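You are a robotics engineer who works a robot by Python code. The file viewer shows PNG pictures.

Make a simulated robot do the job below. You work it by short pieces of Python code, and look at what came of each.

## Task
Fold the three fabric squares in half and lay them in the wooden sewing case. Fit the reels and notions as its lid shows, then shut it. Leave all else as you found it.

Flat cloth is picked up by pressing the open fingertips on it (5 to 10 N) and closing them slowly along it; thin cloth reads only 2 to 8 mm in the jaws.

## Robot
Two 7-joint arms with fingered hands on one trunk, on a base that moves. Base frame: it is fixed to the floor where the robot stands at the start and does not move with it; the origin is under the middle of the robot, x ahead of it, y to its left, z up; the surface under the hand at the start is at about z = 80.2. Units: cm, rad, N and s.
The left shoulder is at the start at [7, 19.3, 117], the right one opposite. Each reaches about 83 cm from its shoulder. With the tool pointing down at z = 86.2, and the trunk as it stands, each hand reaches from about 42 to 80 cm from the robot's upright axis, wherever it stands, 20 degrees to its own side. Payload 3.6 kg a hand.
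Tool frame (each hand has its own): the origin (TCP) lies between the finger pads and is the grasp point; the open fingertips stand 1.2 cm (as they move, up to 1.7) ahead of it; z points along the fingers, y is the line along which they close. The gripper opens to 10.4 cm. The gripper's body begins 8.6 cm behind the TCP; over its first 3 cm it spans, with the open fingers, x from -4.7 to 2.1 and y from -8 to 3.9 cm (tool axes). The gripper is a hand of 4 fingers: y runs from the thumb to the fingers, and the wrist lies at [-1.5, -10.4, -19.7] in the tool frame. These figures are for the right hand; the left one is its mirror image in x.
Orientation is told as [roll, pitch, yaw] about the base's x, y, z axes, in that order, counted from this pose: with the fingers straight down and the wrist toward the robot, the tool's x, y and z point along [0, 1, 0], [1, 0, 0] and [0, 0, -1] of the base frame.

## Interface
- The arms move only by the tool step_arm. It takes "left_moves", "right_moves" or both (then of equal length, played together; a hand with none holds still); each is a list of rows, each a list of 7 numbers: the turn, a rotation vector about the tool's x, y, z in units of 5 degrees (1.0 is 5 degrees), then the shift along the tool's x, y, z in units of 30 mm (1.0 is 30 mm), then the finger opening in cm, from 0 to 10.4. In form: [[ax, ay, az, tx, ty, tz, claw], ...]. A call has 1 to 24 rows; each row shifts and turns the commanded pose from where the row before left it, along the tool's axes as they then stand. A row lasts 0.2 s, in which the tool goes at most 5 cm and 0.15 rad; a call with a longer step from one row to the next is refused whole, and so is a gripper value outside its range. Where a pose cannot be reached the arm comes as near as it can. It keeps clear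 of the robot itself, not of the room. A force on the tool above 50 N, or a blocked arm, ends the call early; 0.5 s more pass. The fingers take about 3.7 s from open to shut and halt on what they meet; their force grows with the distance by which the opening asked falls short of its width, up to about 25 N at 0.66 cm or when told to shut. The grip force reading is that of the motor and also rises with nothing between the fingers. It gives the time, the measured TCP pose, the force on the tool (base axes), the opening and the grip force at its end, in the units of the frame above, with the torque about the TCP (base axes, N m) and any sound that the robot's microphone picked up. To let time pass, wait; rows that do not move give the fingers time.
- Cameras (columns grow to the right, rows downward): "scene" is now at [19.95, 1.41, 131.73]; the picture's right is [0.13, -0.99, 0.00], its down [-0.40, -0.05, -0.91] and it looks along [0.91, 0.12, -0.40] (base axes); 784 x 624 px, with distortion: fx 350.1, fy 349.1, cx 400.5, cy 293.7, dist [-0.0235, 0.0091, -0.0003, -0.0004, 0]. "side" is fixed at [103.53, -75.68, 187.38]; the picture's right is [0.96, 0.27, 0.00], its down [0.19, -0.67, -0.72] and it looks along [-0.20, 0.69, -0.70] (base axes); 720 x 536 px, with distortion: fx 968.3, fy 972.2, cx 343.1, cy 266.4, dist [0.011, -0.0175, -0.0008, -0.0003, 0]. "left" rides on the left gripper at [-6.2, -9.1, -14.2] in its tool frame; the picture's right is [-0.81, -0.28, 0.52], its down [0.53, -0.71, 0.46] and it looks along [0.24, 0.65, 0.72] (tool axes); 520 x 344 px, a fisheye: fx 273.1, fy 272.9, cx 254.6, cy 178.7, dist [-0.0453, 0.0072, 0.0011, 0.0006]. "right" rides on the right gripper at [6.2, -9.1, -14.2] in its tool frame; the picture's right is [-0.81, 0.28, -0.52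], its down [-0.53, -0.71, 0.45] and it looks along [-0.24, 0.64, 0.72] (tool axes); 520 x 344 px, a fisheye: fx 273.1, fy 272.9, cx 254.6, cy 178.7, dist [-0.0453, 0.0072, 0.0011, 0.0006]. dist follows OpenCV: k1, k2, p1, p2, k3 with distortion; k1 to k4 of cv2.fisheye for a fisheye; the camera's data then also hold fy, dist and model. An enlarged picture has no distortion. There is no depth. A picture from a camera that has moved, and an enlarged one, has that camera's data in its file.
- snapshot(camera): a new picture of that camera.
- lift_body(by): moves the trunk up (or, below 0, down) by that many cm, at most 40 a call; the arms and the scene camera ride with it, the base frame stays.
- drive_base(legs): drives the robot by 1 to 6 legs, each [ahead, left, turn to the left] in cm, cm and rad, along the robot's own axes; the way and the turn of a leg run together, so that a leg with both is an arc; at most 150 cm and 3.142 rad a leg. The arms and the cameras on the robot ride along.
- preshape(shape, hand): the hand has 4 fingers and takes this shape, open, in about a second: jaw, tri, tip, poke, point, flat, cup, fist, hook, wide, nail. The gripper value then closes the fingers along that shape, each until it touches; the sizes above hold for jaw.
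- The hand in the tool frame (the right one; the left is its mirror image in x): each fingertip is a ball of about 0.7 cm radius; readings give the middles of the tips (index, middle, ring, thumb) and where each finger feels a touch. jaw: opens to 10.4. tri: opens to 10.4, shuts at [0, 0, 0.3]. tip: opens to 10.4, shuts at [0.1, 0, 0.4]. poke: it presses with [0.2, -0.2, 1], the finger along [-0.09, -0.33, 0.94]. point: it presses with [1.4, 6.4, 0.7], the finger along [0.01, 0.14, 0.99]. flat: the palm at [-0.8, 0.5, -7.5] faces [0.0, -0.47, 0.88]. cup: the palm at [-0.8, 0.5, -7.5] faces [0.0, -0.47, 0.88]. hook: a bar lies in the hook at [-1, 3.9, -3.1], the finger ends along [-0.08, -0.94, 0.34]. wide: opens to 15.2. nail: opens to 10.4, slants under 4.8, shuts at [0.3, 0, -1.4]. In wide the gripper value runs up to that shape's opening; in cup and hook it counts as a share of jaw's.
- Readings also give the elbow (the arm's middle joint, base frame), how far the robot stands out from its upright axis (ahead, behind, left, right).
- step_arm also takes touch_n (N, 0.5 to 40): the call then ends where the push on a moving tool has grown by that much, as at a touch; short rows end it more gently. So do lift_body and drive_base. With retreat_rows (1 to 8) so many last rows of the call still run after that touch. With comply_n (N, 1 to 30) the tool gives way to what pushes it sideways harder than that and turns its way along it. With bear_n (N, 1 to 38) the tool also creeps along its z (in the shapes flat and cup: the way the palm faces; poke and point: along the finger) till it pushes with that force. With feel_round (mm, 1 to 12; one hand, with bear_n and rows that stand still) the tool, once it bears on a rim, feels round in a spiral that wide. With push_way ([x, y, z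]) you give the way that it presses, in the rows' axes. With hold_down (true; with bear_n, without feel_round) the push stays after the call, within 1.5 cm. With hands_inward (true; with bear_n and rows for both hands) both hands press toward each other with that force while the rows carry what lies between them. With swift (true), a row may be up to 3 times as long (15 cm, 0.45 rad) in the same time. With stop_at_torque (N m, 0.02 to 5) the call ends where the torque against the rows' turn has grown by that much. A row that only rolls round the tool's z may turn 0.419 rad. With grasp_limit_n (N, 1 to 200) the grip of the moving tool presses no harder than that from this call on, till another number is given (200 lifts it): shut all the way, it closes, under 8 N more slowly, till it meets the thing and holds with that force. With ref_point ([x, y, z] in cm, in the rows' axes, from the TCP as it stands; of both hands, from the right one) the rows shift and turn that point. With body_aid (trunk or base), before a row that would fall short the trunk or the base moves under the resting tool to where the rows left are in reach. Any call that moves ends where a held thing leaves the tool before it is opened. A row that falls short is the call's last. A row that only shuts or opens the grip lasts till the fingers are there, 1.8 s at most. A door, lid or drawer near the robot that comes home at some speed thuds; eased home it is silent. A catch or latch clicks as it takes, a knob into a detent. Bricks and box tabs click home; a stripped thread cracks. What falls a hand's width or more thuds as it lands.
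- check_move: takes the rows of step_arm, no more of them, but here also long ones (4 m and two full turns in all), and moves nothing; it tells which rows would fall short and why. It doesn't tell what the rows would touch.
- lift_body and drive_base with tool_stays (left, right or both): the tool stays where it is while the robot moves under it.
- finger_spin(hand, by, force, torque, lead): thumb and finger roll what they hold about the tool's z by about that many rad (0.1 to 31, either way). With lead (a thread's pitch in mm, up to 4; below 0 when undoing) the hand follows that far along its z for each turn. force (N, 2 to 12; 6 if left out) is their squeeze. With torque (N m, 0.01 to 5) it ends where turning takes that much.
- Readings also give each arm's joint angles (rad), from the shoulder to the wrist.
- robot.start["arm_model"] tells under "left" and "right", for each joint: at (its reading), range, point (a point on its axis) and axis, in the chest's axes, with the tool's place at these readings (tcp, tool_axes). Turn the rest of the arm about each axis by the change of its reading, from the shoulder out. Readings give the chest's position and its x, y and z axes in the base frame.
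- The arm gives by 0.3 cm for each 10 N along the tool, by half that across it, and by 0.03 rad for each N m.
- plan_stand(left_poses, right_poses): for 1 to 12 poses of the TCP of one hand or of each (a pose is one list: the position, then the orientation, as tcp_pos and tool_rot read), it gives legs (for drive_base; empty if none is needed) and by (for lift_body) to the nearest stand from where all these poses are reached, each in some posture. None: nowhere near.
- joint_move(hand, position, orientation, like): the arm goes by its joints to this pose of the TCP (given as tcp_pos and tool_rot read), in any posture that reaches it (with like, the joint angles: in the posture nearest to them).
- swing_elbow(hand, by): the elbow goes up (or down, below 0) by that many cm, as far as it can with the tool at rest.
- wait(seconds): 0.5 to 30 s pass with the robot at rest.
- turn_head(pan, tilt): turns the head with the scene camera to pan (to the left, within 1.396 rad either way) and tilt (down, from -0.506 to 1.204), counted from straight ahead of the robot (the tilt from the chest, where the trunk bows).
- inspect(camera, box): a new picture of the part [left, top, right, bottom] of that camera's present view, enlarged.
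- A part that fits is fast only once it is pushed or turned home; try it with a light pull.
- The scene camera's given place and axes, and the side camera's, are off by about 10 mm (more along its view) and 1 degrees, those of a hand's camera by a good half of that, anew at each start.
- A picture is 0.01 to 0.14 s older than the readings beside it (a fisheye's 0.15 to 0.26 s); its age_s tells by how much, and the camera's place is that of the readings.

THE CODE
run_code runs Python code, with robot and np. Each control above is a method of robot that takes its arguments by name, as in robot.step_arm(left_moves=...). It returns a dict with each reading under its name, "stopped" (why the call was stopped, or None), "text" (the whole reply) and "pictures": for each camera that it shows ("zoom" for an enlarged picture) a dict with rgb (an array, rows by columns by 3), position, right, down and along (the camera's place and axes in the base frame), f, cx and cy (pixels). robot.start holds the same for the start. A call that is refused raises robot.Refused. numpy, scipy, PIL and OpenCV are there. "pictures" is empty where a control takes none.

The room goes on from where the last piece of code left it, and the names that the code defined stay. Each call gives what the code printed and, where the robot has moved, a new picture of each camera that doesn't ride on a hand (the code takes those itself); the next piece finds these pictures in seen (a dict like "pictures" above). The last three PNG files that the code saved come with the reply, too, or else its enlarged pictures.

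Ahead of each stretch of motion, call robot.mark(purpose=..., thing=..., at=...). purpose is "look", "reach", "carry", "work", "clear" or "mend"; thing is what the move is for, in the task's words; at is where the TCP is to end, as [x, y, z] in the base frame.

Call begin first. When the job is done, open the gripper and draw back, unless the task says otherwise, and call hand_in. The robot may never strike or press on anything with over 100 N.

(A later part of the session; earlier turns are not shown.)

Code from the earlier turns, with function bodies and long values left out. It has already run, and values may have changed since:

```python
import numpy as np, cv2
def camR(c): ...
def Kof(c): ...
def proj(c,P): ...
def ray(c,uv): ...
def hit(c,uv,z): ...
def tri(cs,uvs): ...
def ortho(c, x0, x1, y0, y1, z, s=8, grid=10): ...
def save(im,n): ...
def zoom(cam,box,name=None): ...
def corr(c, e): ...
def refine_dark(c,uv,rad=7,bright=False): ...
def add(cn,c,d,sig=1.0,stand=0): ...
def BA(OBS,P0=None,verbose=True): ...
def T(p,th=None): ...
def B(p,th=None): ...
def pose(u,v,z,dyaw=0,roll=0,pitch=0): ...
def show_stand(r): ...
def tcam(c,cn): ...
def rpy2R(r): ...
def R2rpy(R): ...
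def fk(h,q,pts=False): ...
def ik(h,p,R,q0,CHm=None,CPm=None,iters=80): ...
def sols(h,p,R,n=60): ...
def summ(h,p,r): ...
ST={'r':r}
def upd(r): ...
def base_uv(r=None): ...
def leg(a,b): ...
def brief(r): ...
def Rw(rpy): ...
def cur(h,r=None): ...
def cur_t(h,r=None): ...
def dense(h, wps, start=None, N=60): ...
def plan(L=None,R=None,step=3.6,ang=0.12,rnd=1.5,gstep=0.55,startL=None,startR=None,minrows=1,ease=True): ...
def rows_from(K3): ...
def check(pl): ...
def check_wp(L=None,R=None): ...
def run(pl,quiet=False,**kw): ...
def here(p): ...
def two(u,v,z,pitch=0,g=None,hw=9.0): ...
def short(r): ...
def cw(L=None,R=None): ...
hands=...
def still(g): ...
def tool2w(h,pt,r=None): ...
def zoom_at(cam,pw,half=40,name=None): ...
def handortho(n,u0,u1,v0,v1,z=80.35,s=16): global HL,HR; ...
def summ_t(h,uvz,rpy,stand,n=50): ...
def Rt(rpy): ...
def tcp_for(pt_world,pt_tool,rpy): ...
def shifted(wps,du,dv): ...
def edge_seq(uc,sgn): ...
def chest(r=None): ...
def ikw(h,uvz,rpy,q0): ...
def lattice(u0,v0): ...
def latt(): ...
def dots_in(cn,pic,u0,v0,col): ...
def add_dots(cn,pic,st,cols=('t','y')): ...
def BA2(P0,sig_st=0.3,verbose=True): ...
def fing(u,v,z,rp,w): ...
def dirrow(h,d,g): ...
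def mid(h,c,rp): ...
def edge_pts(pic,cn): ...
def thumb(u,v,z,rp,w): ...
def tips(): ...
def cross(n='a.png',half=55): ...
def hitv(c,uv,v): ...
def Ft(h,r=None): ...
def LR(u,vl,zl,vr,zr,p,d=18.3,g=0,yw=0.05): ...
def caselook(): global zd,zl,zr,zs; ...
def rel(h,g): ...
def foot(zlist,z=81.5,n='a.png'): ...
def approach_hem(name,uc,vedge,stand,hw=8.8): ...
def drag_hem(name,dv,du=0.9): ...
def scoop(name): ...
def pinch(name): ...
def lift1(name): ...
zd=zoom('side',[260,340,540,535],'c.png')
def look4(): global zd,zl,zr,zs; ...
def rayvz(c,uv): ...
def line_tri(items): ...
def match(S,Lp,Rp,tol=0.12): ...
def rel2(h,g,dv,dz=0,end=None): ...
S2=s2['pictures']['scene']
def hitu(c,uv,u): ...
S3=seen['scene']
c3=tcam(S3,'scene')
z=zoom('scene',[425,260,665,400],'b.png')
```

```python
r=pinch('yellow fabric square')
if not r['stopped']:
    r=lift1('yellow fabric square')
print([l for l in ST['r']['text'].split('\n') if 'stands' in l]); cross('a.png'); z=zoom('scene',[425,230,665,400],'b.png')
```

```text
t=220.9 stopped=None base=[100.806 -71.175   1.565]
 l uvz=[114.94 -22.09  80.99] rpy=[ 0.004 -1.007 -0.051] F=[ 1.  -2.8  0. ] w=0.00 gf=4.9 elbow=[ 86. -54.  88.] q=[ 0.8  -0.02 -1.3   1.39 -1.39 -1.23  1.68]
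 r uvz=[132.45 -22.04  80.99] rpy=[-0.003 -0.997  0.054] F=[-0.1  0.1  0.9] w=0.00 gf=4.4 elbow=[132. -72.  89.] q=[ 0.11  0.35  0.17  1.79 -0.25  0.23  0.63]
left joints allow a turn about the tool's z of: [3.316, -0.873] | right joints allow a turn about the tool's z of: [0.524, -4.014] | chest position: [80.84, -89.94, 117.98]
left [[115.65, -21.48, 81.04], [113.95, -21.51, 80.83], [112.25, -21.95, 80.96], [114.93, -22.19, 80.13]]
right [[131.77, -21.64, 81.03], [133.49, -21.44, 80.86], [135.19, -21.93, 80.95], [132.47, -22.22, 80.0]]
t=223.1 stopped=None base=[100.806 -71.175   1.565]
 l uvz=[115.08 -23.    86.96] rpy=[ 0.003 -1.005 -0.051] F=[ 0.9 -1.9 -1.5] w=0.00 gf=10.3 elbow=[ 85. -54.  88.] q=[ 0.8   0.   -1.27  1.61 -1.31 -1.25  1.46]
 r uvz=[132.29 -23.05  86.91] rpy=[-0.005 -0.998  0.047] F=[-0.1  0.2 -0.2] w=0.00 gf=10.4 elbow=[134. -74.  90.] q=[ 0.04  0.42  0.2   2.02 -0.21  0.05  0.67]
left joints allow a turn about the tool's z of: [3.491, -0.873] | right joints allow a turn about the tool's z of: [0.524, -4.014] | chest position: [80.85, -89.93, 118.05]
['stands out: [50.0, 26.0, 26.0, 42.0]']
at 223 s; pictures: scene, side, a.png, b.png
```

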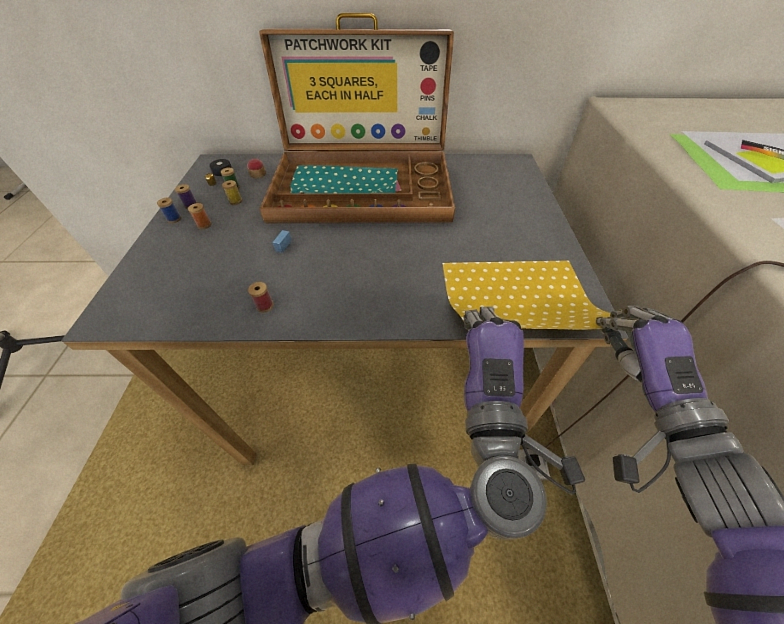

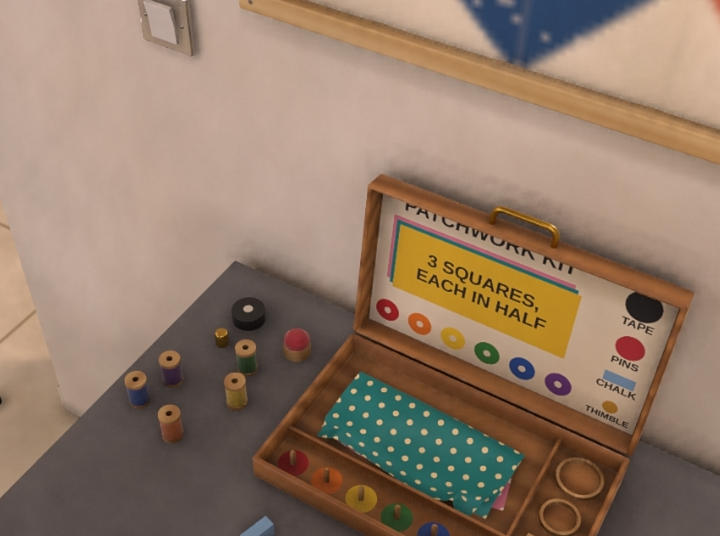

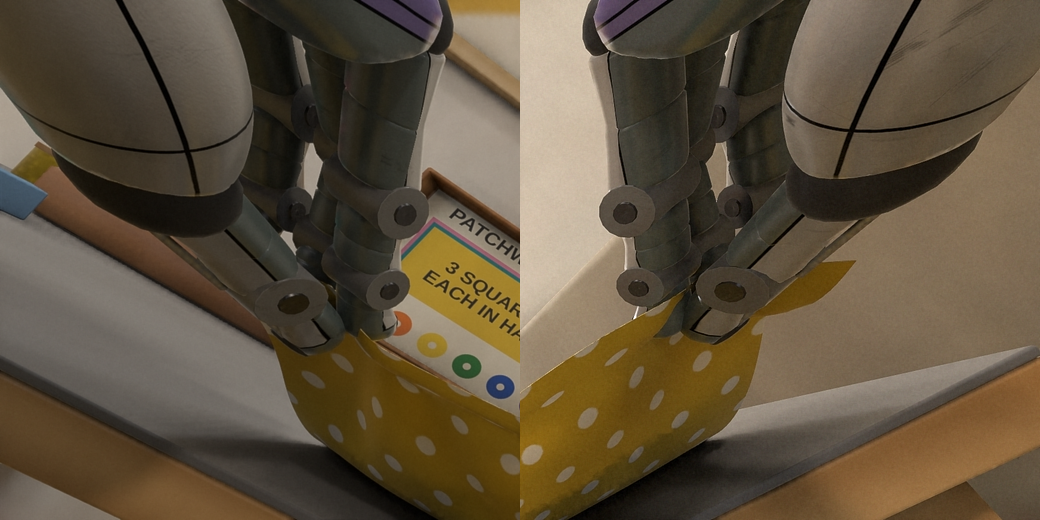

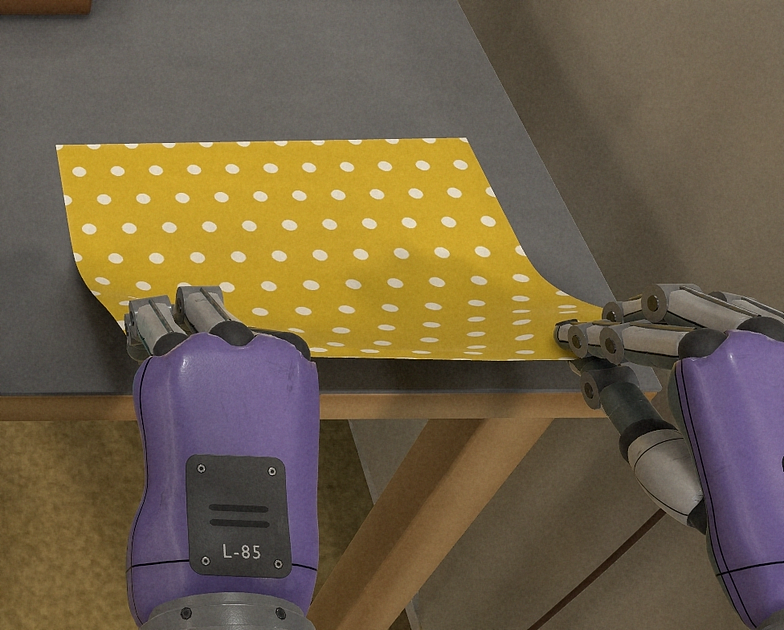

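```python
D=17.15; um=123.7
wp=[LR(um-0.3,-22.0,93,-22.0,93,-0.95,d=D),LR(um-2.5,-19,99.5,-19,99.5,-0.88,d=D)]
L=[w[0] for w in wp]; R=[w[1] for w in wp]
wp2=[LR(um-7,-18,104.5,-18,104.5,-0.8,d=D),LR(um-13,-18,108,-18,108,-0.73,d=D),LR(103.5,-19,109.5,-19,109.5,-0.7,d=D)]
L2=[w[0] for w in wp2]; R2=[w[1] for w in wp2]
c=cw(L+L2,R+R2)
if 'short' not in c['text']:
    robot.mark(purpose='carry',thing='yellow fabric square',at=list(B(L2[-1][0])))
    r=run(plan(L,R,step=1.7,rnd=1.0)); print([l for l in r['text'].split('\n') if 'stands' in l])
    if not r['stopped'] and T(r['right_elbow'])[0]<139:
        r=run(plan(L2,R2,step=1.9,rnd=1.0)); print([l for l in r['text'].split('\n') if 'stands' in l])
    hands('a.png')
```

```text
every row is in reach
t=225.5 stopped=None base=[100.806 -71.175   1.565]
 l uvz=[112.63 -18.97  99.49] rpy=[-0.004 -0.88  -0.047] F=[ 1.  -1.8 -1.4] w=0.00 gf=10.3 elbow=[ 85. -48.  90.] q=[ 1.   -0.02 -1.09  1.95 -0.85 -1.37  0.97]
 r uvz=[129.69 -19.07  99.53] rpy=[ 0.003 -0.887  0.054] F=[-0.1 -0.  -0.2] w=0.00 gf=10.0 elbow=[143. -66.  96.] q=[ 0.26  0.81  0.1   2.32  0.02 -0.58  0.8 ]
left joints allow a turn about the tool's z of: [4.363, -0.698] | right joints allow a turn about the tool's z of: [1.047, -0.873] | chest position: [80.86, -89.92, 117.98]
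['stands out: [54.0, 26.0, 26.0, 50.0]']
at 226 s; pictures: scene, side, a.png
```

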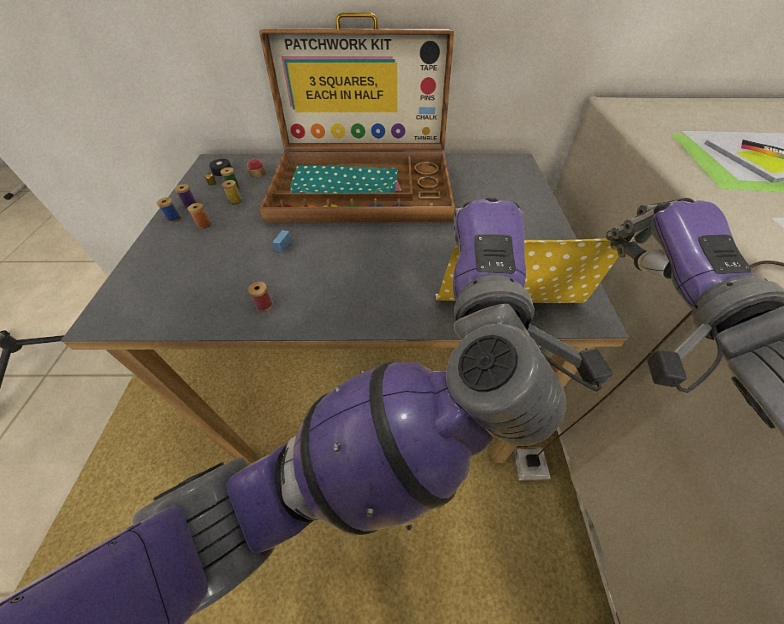

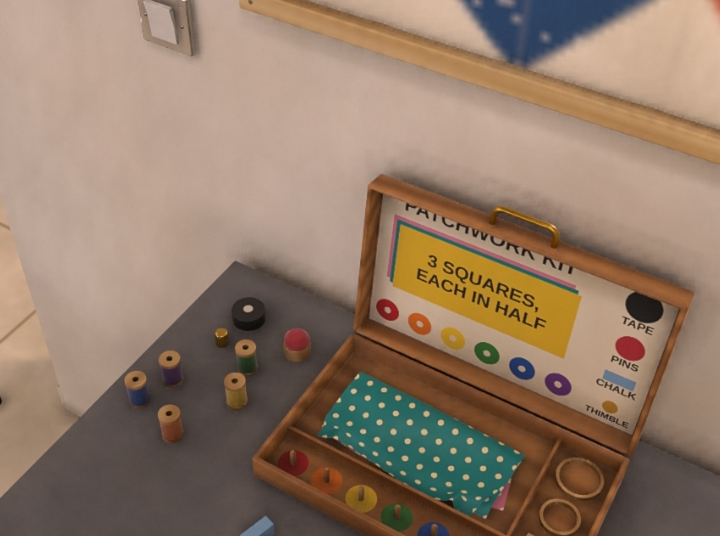

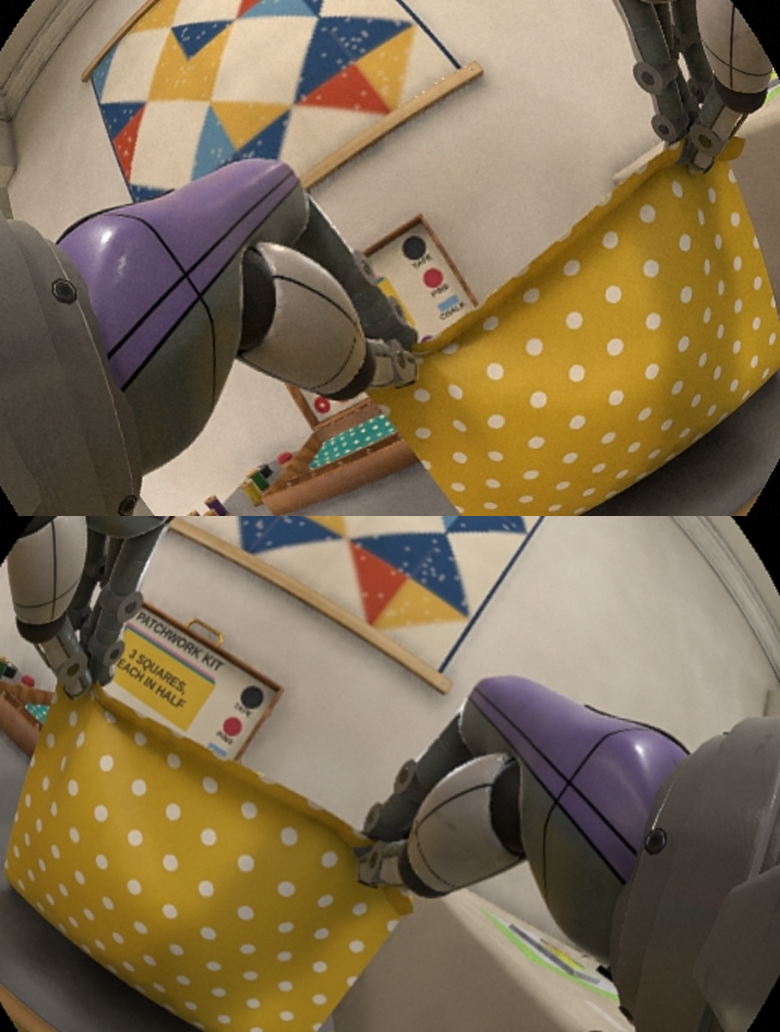

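```python
def simelb(h,pl):
    q=np.array(ST['r'][h+'_joint angles']); out=[]
    for k in pl[1][h][1:]:
        q,e1,e2,el=ikw(h,k[:3],k[3:6],q); out.append(np.round(T(el)).astype(int).tolist())
    return out
for wp2 in ([LR(um-7,-18,104.5,-18,104.5,-0.8,d=D),LR(um-13,-18,108,-18,108,-0.73,d=D),LR(103.5,-19,109.5,-19,109.5,-0.7,d=D)],
            [LR(um-7,-14,101.5,-14,101.5,-0.88,d=D),LR(um-13,-12,105,-12,105,-0.85,d=D),LR(103.5,-14,109.5,-14,109.5,-0.75,d=D)]):
    L2=[w[0] for w in wp2]; R2=[w[1] for w in wp2]
    pl=plan(L2,R2,step=1.9,rnd=1.0); print(simelb('right',pl)); cw(L2,R2)
```

```text
[[144, -66, 96], [144, -64, 96], [144, -62, 97], [144, -60, 97], [144, -58, 97], [143, -56, 97], [142, -53, 97], [141, -51, 97], [139, -49, 97], [138, -48, 97], [136, -46, 97], [135, -45, 97], [134, -44, 97]]
    every row is in reach
[[143, -65, 95], [143, -64, 95], [142, -62, 95], [142, -60, 94], [141, -58, 94], [140, -56, 94], [139, -54, 94], [138, -53, 94], [137, -51, 94], [136, -49, 94], [135, -48, 94], [133, -46, 95], [132, -45, 95], [132, -44, 95]]
    every row is in reach
at 226 s; pictures: scene, side
```

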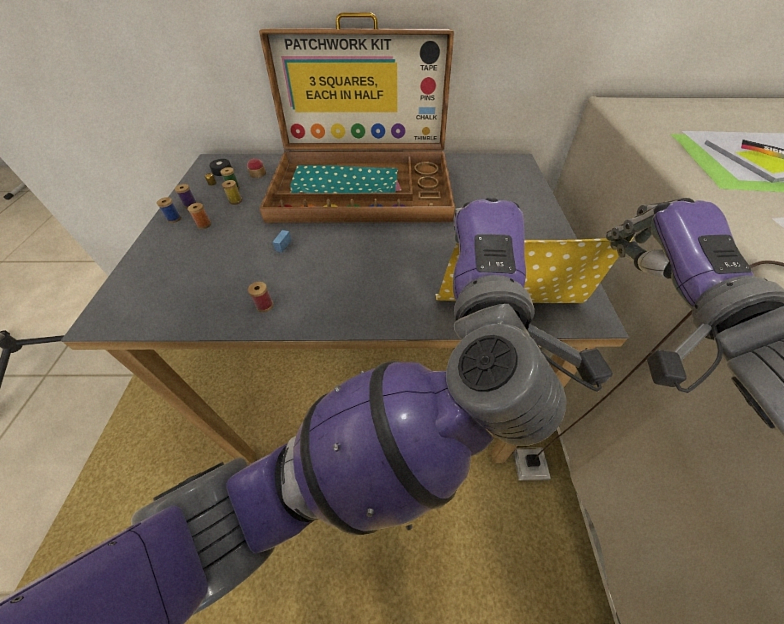

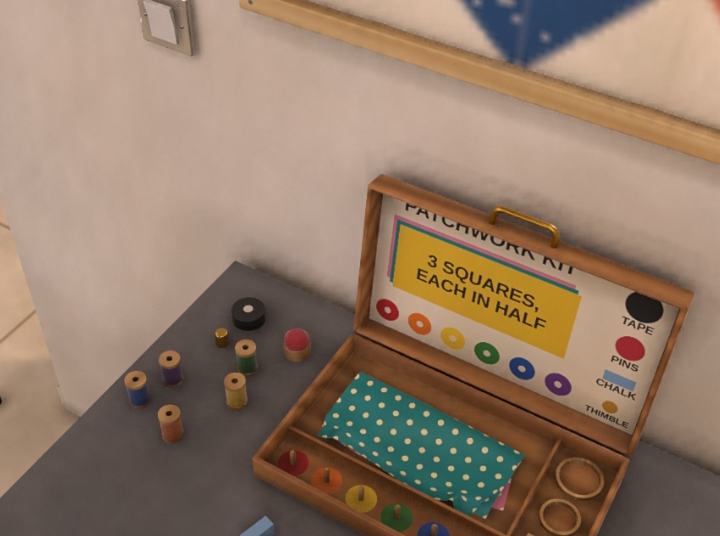

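```python
wp2=[LR(um-7,-15,101.5,-15,101.5,-0.88,d=D),LR(um-13,-15,105.5,-15,105.5,-0.82,d=D),LR(103.5,-19,109.5,-19,109.5,-0.7,d=D)]
L2=[w[0] for w in wp2]; R2=[w[1] for w in wp2]
pl=plan(L2,R2,step=1.8,rnd=1.0); print(simelb('right',pl))
r=run(pl); print([l for l in r['text'].split('\n') if 'stands' in l])
zs=zoom('scene',[290,140,550,320],'a.png'); zl=zoom('left',[380,200,520,344]); zr=zoom('right',[0,200,140,344]); save(np.hstack([zl['rgb'],zr['rgb']]),'b.png'); cross('c.png',70)
```

```text
[[143, -66, 95], [143, -64, 95], [142, -62, 95], [142, -60, 94], [141, -59, 94], [141, -57, 94], [140, -56, 94], [139, -54, 94], [138, -52, 94], [137, -51, 94], [136, -50, 94], [135, -48, 94], [134, -47, 95], [133, -45, 95], [132, -45, 95]]
t=229.0 stopped=None base=[100.806 -71.175   1.565]
 l uvz=[ 94.92 -19.03 109.45] rpy=[-0.002 -0.7   -0.047] F=[ 0.8 -1.4 -1. ] w=0.00 gf=9.9 elbow=[ 75. -43.  95.] q=[ 1.17  0.29 -0.62  2.43 -0.14 -1.7   0.63]
 r uvz=[112.05 -18.94 109.43] rpy=[-0.005 -0.695  0.052] F=[ 0.   0.  -0.1] w=0.00 gf=10.3 elbow=[132. -45.  95.] q=[ 1.13  0.4  -0.5   2.47 -0.01 -1.65  0.61]
left joints allow a turn about the tool's z of: [4.712, -1.047] | right joints allow a turn about the tool's z of: [1.047, -4.712] | chest position: [80.83, -89.91, 118.0]
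['stands out: [54.0, 26.0, 34.0, 37.0]']
at 229 s; pictures: scene, side, a.png, b.png, c.png
```

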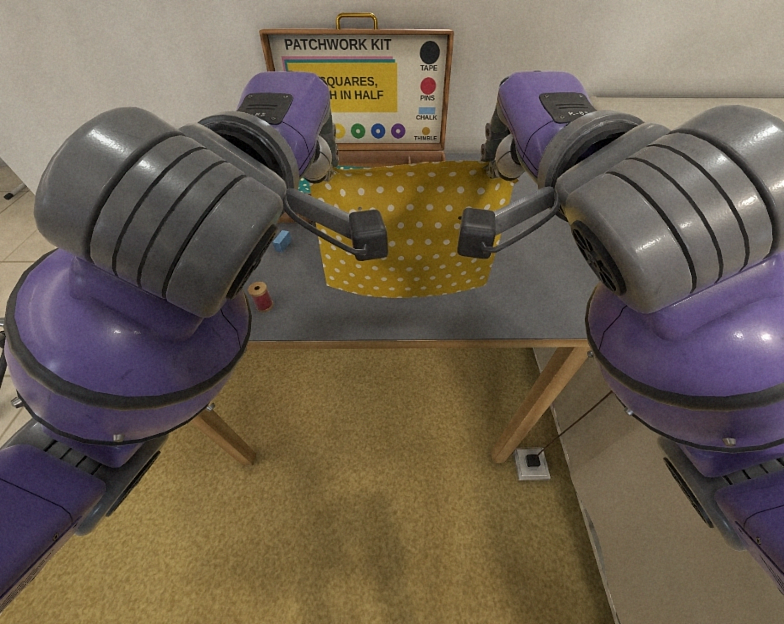

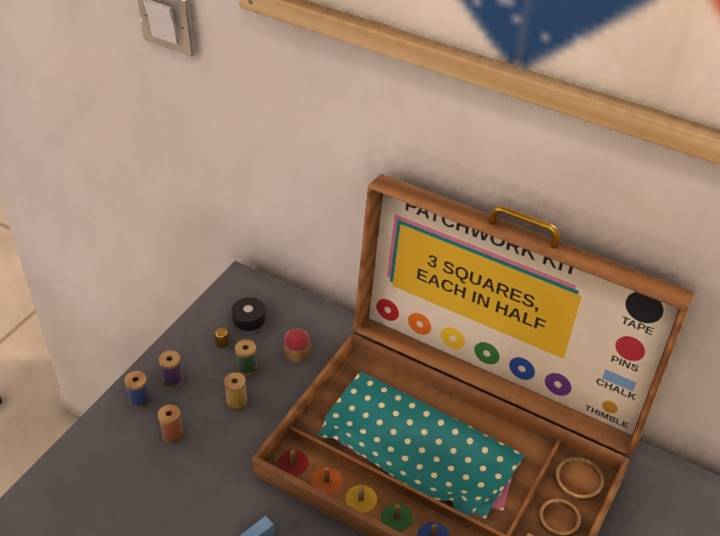

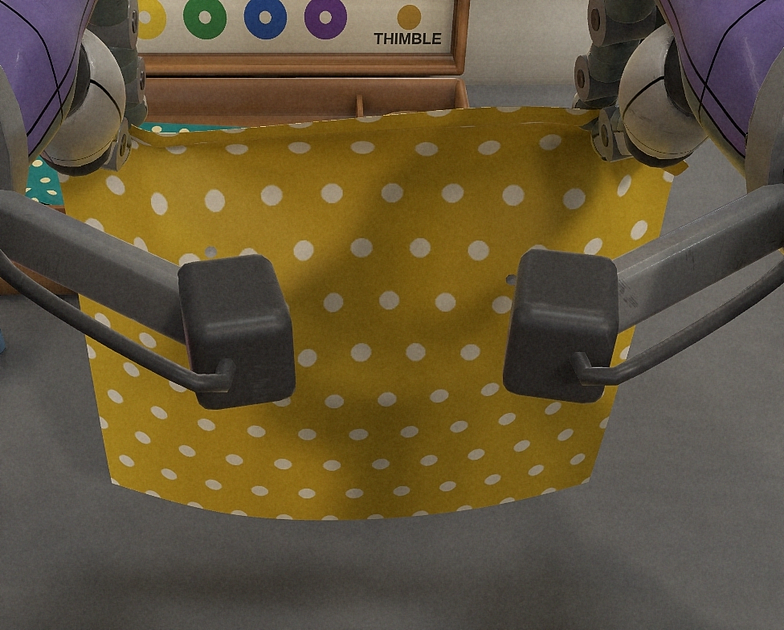

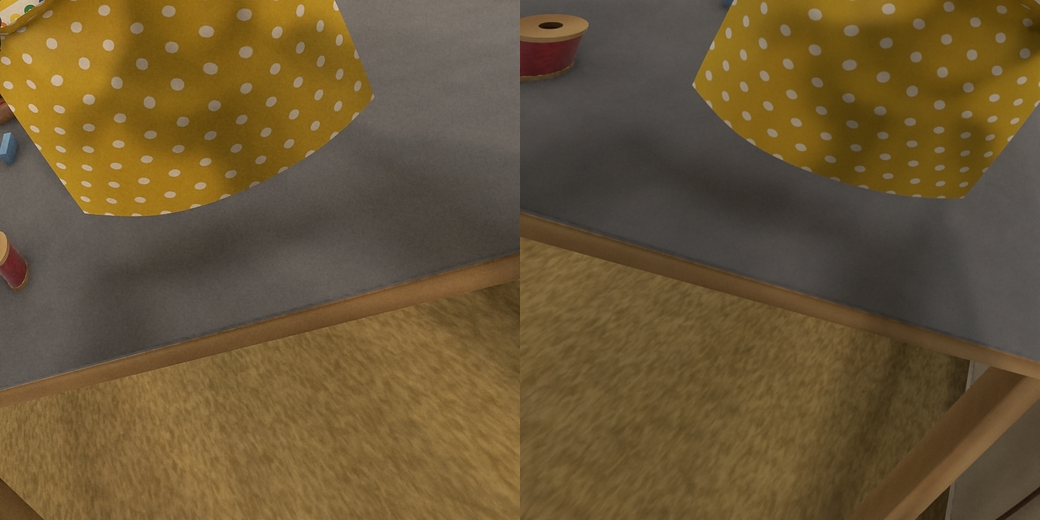

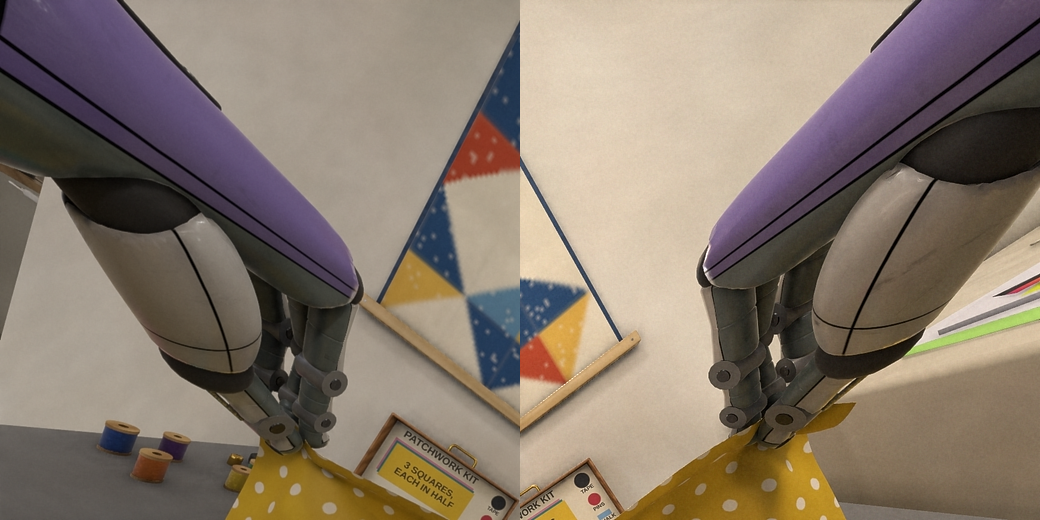

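```python
cs=[tcam(zs,'scene'),tcam(zl,'left'),tcam(zr,'right')]
print(tri(cs,[(112,484),(85,213),(692-520,86)]))
print(tri(cs,[(589,482),(374,97),(963-520,198)]))
print(hitv(cs[0],[(350,520)],-19),hitv(cs[0],[(350,520)],-18))
print('top',hitv(cs[0],[(60,172),(678,172)],-18.5))
```

```text
(array([ 91.54937545, -16.49418959,  88.26349504]), [0.06, 0.04, 0.1])
(array([115.87293642, -15.92327343,  87.70139849]), [0.08, 0.05, 0.05])
[[103.52470561 -19.          88.46181341]] [[103.56380949 -18.          87.28614588]]
top [[ 92.83990874 -18.5        107.09788965]
 [114.98030881 -18.5        107.11550997]]
at 229 s; pictures: none, as the robot has not moved
```

```python
UM=89.6
robot.mark(purpose='carry',thing='yellow fabric square',at=list(B([UM-D/2,24.3,101.0])))
um=(cur_t('left')[0][0]+cur_t('right')[0][0])/2
b=base_uv(); r=upd(robot.drive_base(legs=[leg(b,np.array([b[0]+UM-um+0.3,-47.2,np.pi/2]))])); brief(r)
wp=[LR(UM,4.8,104.7,4.8,104.7,-0.66,d=D),LR(UM,11,103.7,11,103.7,-0.64,d=D),LR(UM,16,102.2,16,102.2,-0.62,d=D),LR(UM,22.0,101.0,22.0,101.0,-0.58,d=D),LR(UM,24.0,101.0,24.0,101.0,-0.56,d=D)]
L=[w[0] for w in wp]; R=[w[1] for w in wp]
pl=plan(L,R,step=1.3,rnd=0.8); print(len(pl[0]['left']))
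c=robot.check_move(left_moves=pl[0]['left'][:24],right_moves=pl[0]['right'][:24]); short(c)
if 'short' not in c['text'] and not r['stopped']:
    run(pl); look4()
```

```text
t=231.5 stopped=None base=[ 87.772 -47.45    1.573]
 l uvz=[ 80.93   4.51 109.49] rpy=[-0.002 -0.7   -0.04 ] F=[ 0.9 -1.3 -0.9] w=0.00 gf=9.9 elbow=[ 61. -20.  95.] q=[ 1.17  0.29 -0.63  2.43 -0.15 -1.7   0.63]
 r uvz=[ 98.04   4.74 109.44] rpy=[-0.005 -0.695  0.059] F=[ 0.2 -0.  -0.1] w=0.00 gf=10.0 elbow=[118. -21.  95.] q=[ 1.13  0.4  -0.5   2.46 -0.01 -1.65  0.61]
chest position: [73.72, -63.59, 118.0]
21
    every row is in reach
t=236.6 stopped=None base=[ 87.754 -47.423   1.573]
 l uvz=[ 81.03  24.02 100.99] rpy=[-0.003 -0.56  -0.045] F=[ 1.  -1.2 -0.8] w=0.00 gf=10.2 elbow=[ 63. -16.  99.] q=[ 1.34  0.21 -0.6   1.56  0.   -1.12  0.62]
 r uvz=[ 98.14  24.05 100.95] rpy=[-0.004 -0.566  0.051] F=[-0.   0.1  0. ] w=0.00 gf=10.0 elbow=[114. -17.  98.] q=[ 1.31  0.3  -0.55  1.6   0.07 -1.1   0.56]
left joints allow a turn about the tool's z of: [2.094, -1.222] | right joints allow a turn about the tool's z of: [1.222, -2.094] | chest position: [73.71, -63.54, 118.05]
at 237 s; pictures: scene, side, a.png, b.png, c.png
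```

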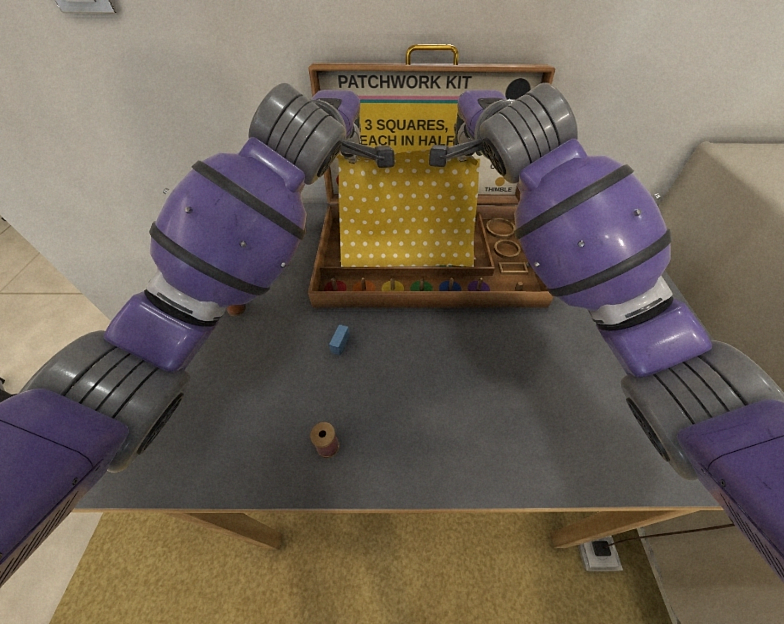

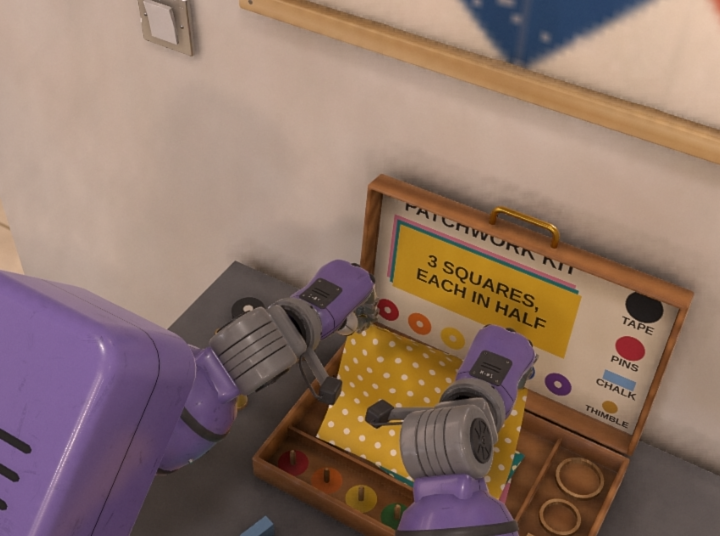

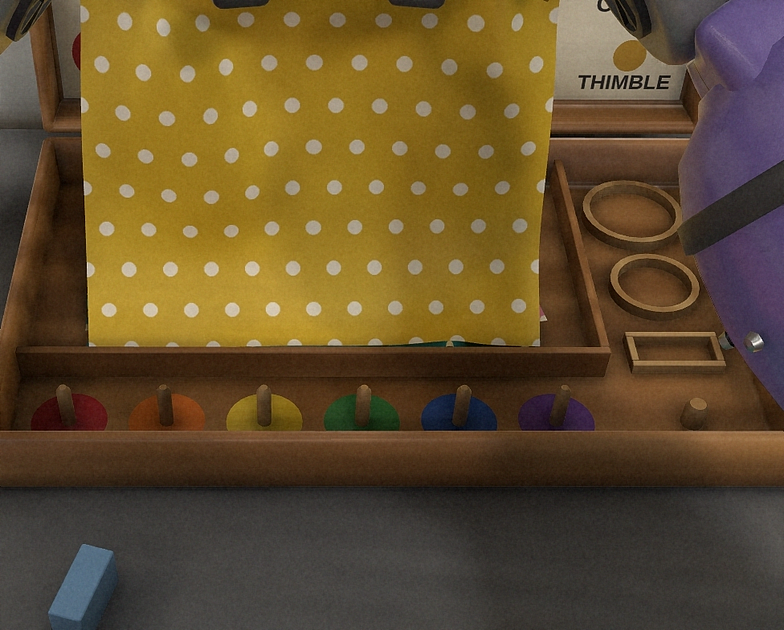

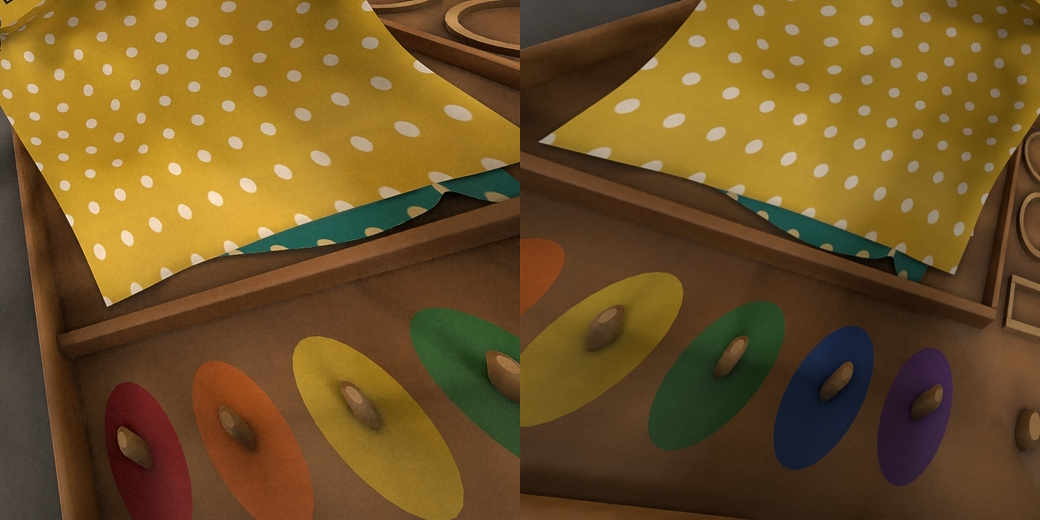

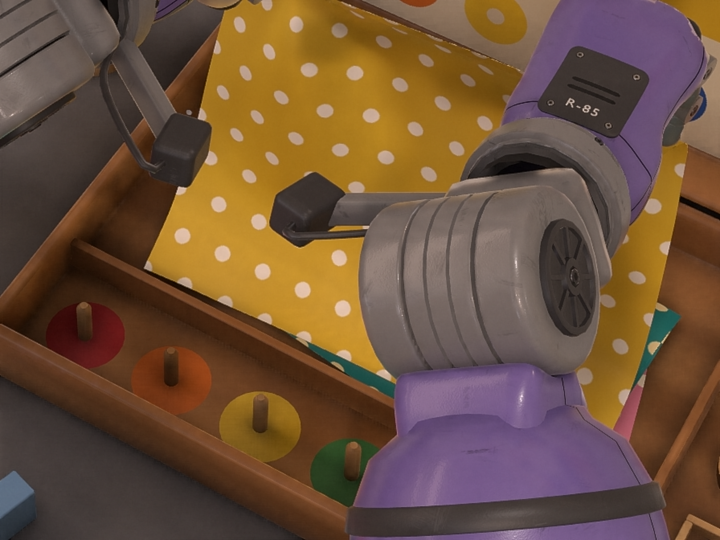

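```python
cs=[tcam(zs,'scene'),tcam(zl,'left'),tcam(zr,'right'),tcam(zd,'side')]
print(tri(cs,[(89,347),(107,307),(538-520,142),(144,268)]))
print(tri([cs[0],cs[2]],[(540,347),(955-520,274)]))
z2=zoom('scene',[315,110,515,200],'c.png'); cross('a.png',60)
```

```text
(array([77.79467154, 17.15753453, 82.45582673]), [0.05, 0.04, 0.14, 0.07])
(array([102.29134536,  17.83431844,  81.995868  ]), [0.03, 0.03])
at 237 s; pictures: c.png, a.png
```

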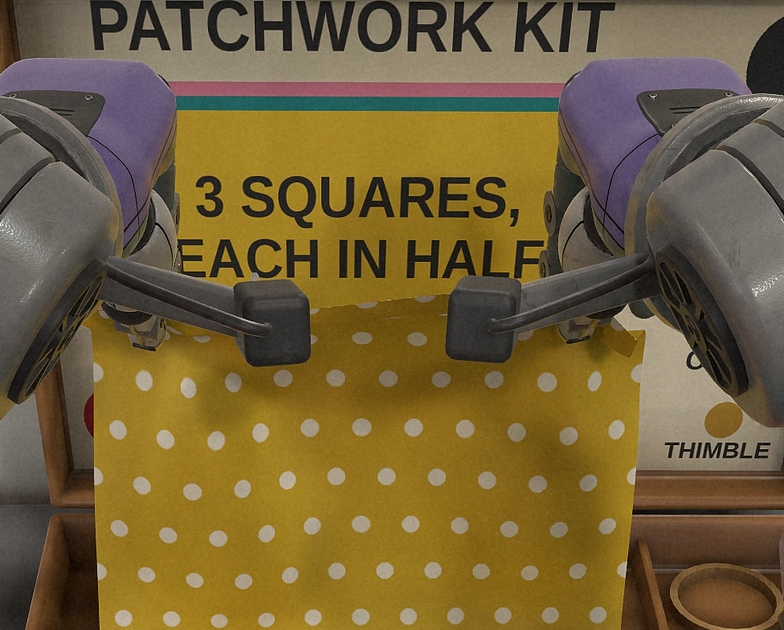

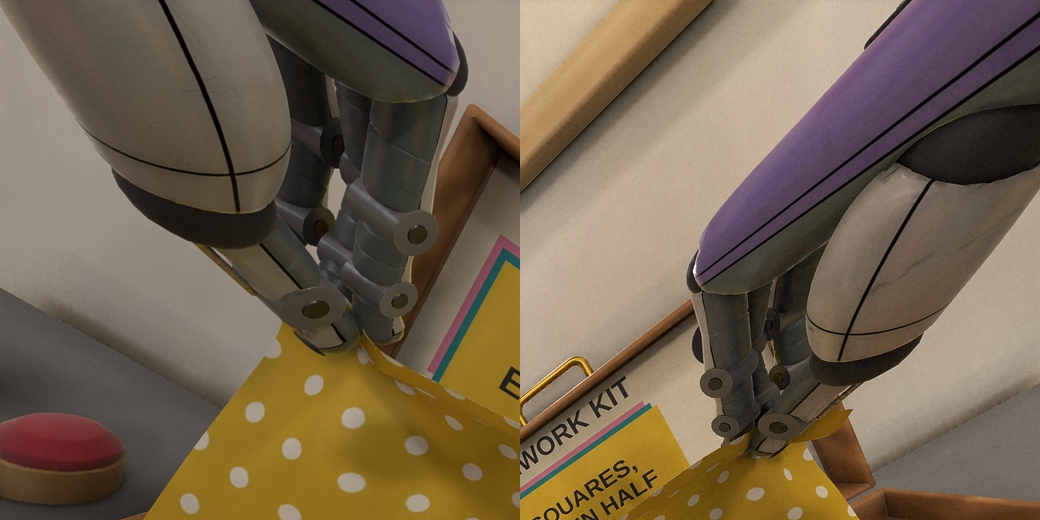

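```python
UM=89.7
wp=[LR(UM,25.3,101.0,24.7,101.0,-0.55,d=D)]
path=[(27.6,97.7,-0.52),(29.3,94.7,-0.5),(28.8,92.9,-0.5),(26.3,91,-0.5),(23.7,88.8,-0.5),(21.5,86.5,-0.5),(20.0,85.1,-0.5)]
wp+=[LR(UM,v+0.1,z,v-0.1,z,p,d=D) for v,z,p in path]
L=[w[0] for w in wp]; R=[w[1] for w in wp]
pl=plan(L,R,step=1.1,rnd=0.35); print(len(pl[0]['left']))
c=robot.check_move(left_moves=pl[0]['left'][:24],right_moves=pl[0]['right'][:24]); short(c)
if 'short' not in c['text']:
    robot.mark(purpose='work',thing='yellow fabric square',at=list(B(L[-1][0])))
    run(pl); caselook()
    cs=[tcam(zs,'scene'),None,None,tcam(zd,'side')]
    save(np.vstack([ortho(cs[3],73,106,15,34,83.0,28,grid=2.5),ortho(cs[0],73,106,15,34,83.0,28,grid=2.5)]),'a.png')
    zl3=zoom('left',[250,60,510,290]); zr3=zoom('right',[10,60,270,290]); save(np.hstack([zl3['rgb'],zr3['rgb']]),'b.png')
```

```text
23
    every row is in reach
t=242.1 stopped=None base=[ 87.754 -47.423   1.573]
 l uvz=[81.07 20.14 85.11] rpy=[ 0.002 -0.501 -0.054] F=[ 0.7 -0.5 -0.8] w=0.00 gf=10.0 elbow=[ 62. -22.  93.] q=[ 1.07  0.25 -0.68  1.51 -0.18 -0.9   0.78]
 r uvz=[98.21 19.78 85.16] rpy=[ 0.005 -0.497  0.047] F=[ 0.1 -0.2  0. ] w=0.00 gf=10.3 elbow=[115. -23.  92.] q=[ 1.    0.3  -0.56  1.57 -0.1  -0.87  0.67]
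left joints allow a turn about the tool's z of: [1.047, -2.094] | right joints allow a turn about the tool's z of: [1.396, -2.443] | chest position: [73.71, -63.54, 118.06]
at 242 s; pictures: scene, side, c.png, a.png, b.png
```

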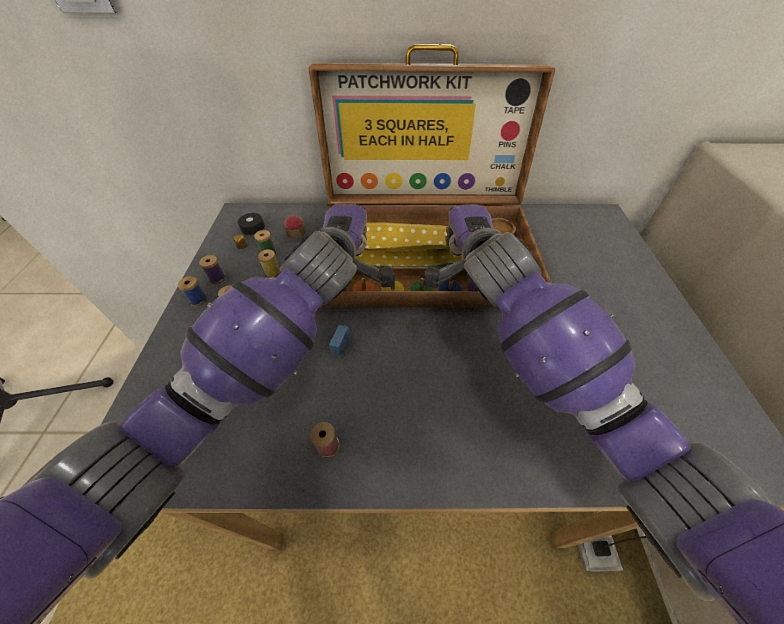

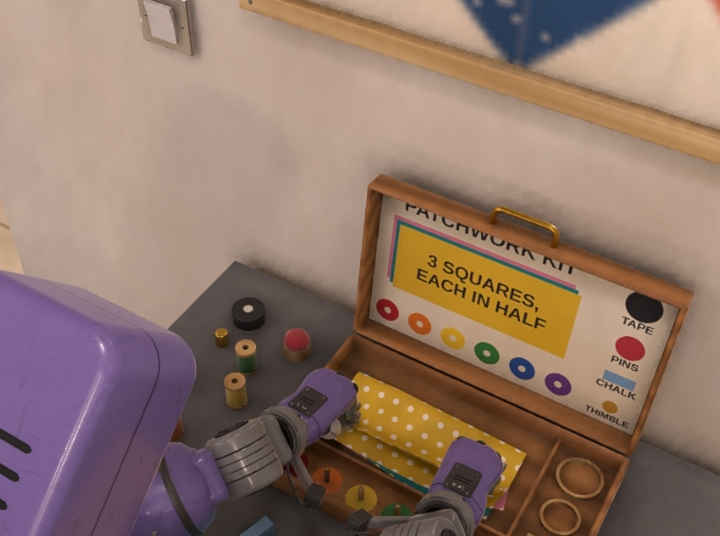

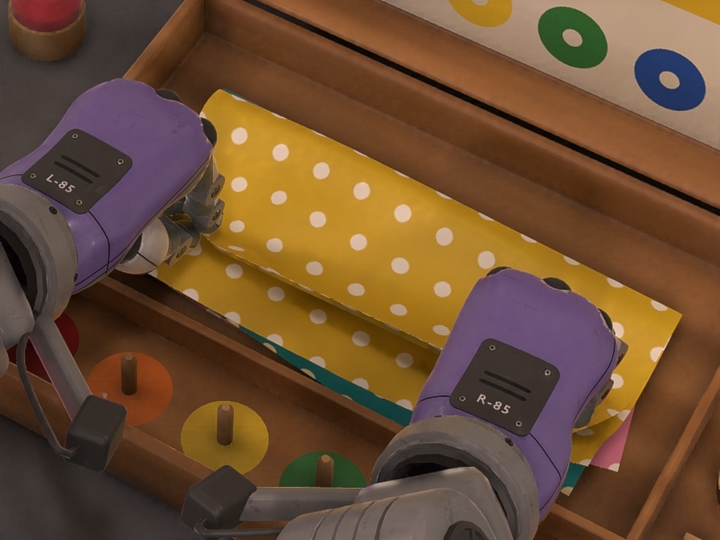

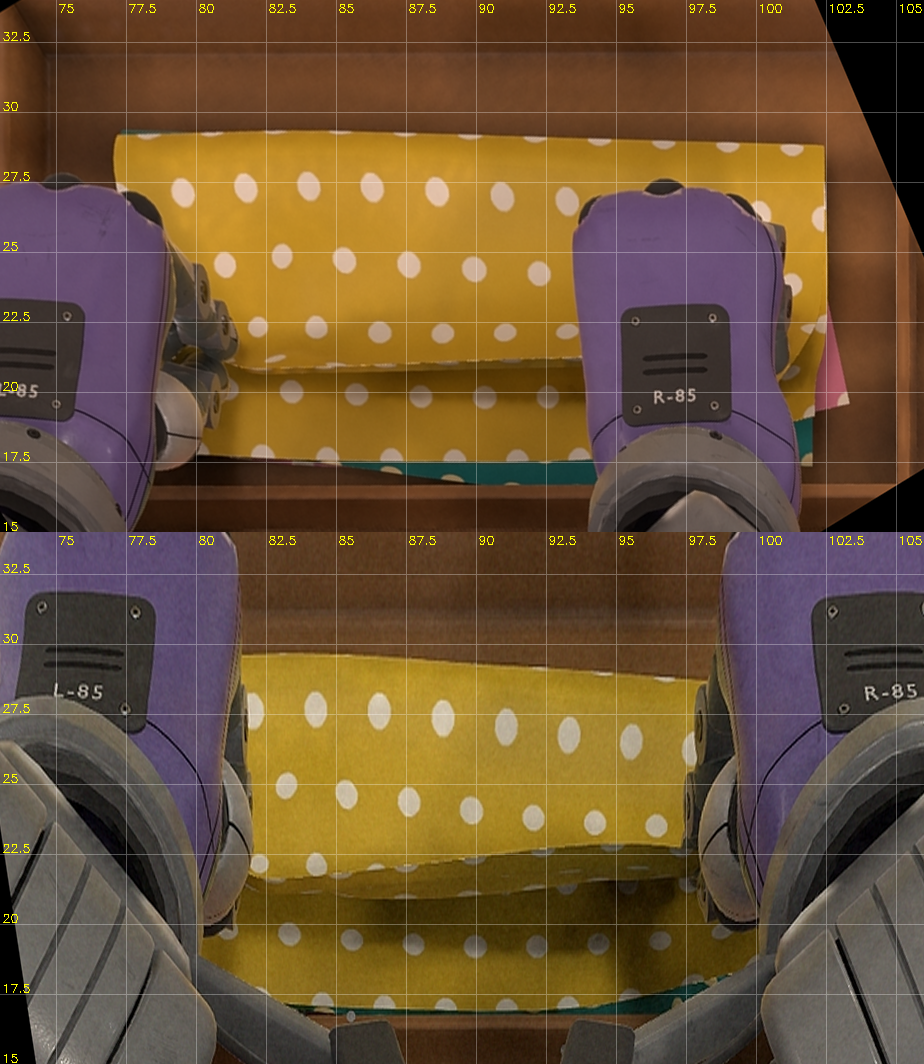

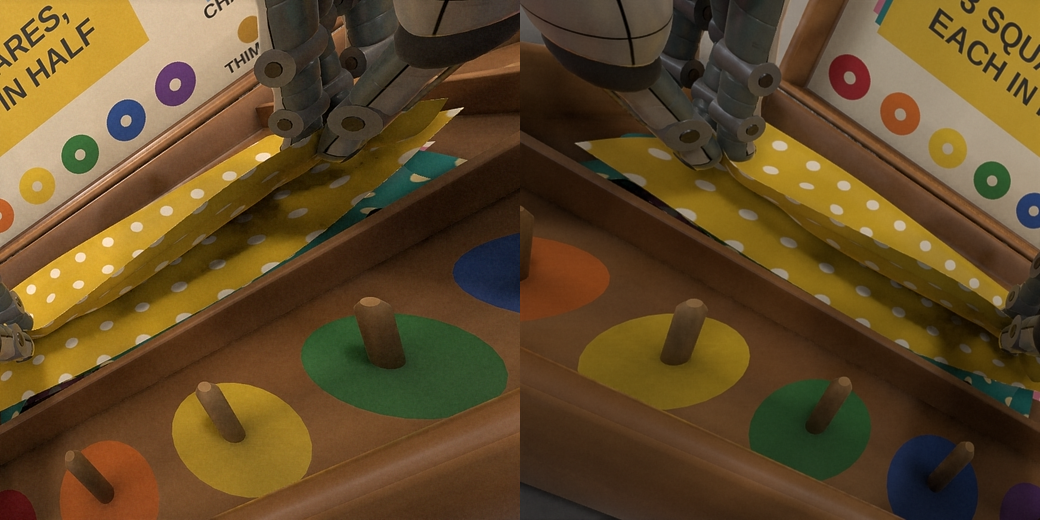

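```python
L=rel2('left',2.2,1.2,-0.4); R=rel2('right',2.2,1.4,-0.4)
robot.mark(purpose='clear',thing='yellow fabric square',at=list(B(L[-1][0])))
run(plan(L,R,step=1.4,rnd=0.3,gstep=0.45)); zd=zoom('side',[260,340,540,535],'c.png')
zl3=zoom('left',[250,100,510,344]); zr3=zoom('right',[10,100,270,344]); save(np.hstack([zl3['rgb'],zr3['rgb']]),'b.png')
zs=zoom('scene',[305,195,535,310],'a.png')
```

```text
t=246.4 stopped=None base=[ 87.754 -47.423   1.573]
 l uvz=[81.05 12.36 96.7 ] rpy=[ 0.007 -0.597 -0.056] F=[ 0.4 -1.  -1. ] w=6.15 gf=0.0 elbow=[ 60. -24.  92.] q=[ 1.01  0.33 -0.65  2.05 -0.17 -1.26  0.71]
 r uvz=[98.2  12.22 96.77] rpy=[ 0.002 -0.592  0.049] F=[ 0.1  0.  -0.1] w=6.09 gf=0.0 elbow=[117. -25.  92.] q=[ 0.94  0.39 -0.52  2.1  -0.08 -1.22  0.64]
left joints allow a turn about the tool's z of: [4.363, -1.222] | right joints allow a turn about the tool's z of: [1.047, -4.538] | chest position: [73.72, -63.52, 118.0]
at 246 s; pictures: scene, side, c.png, b.png, a.png
```

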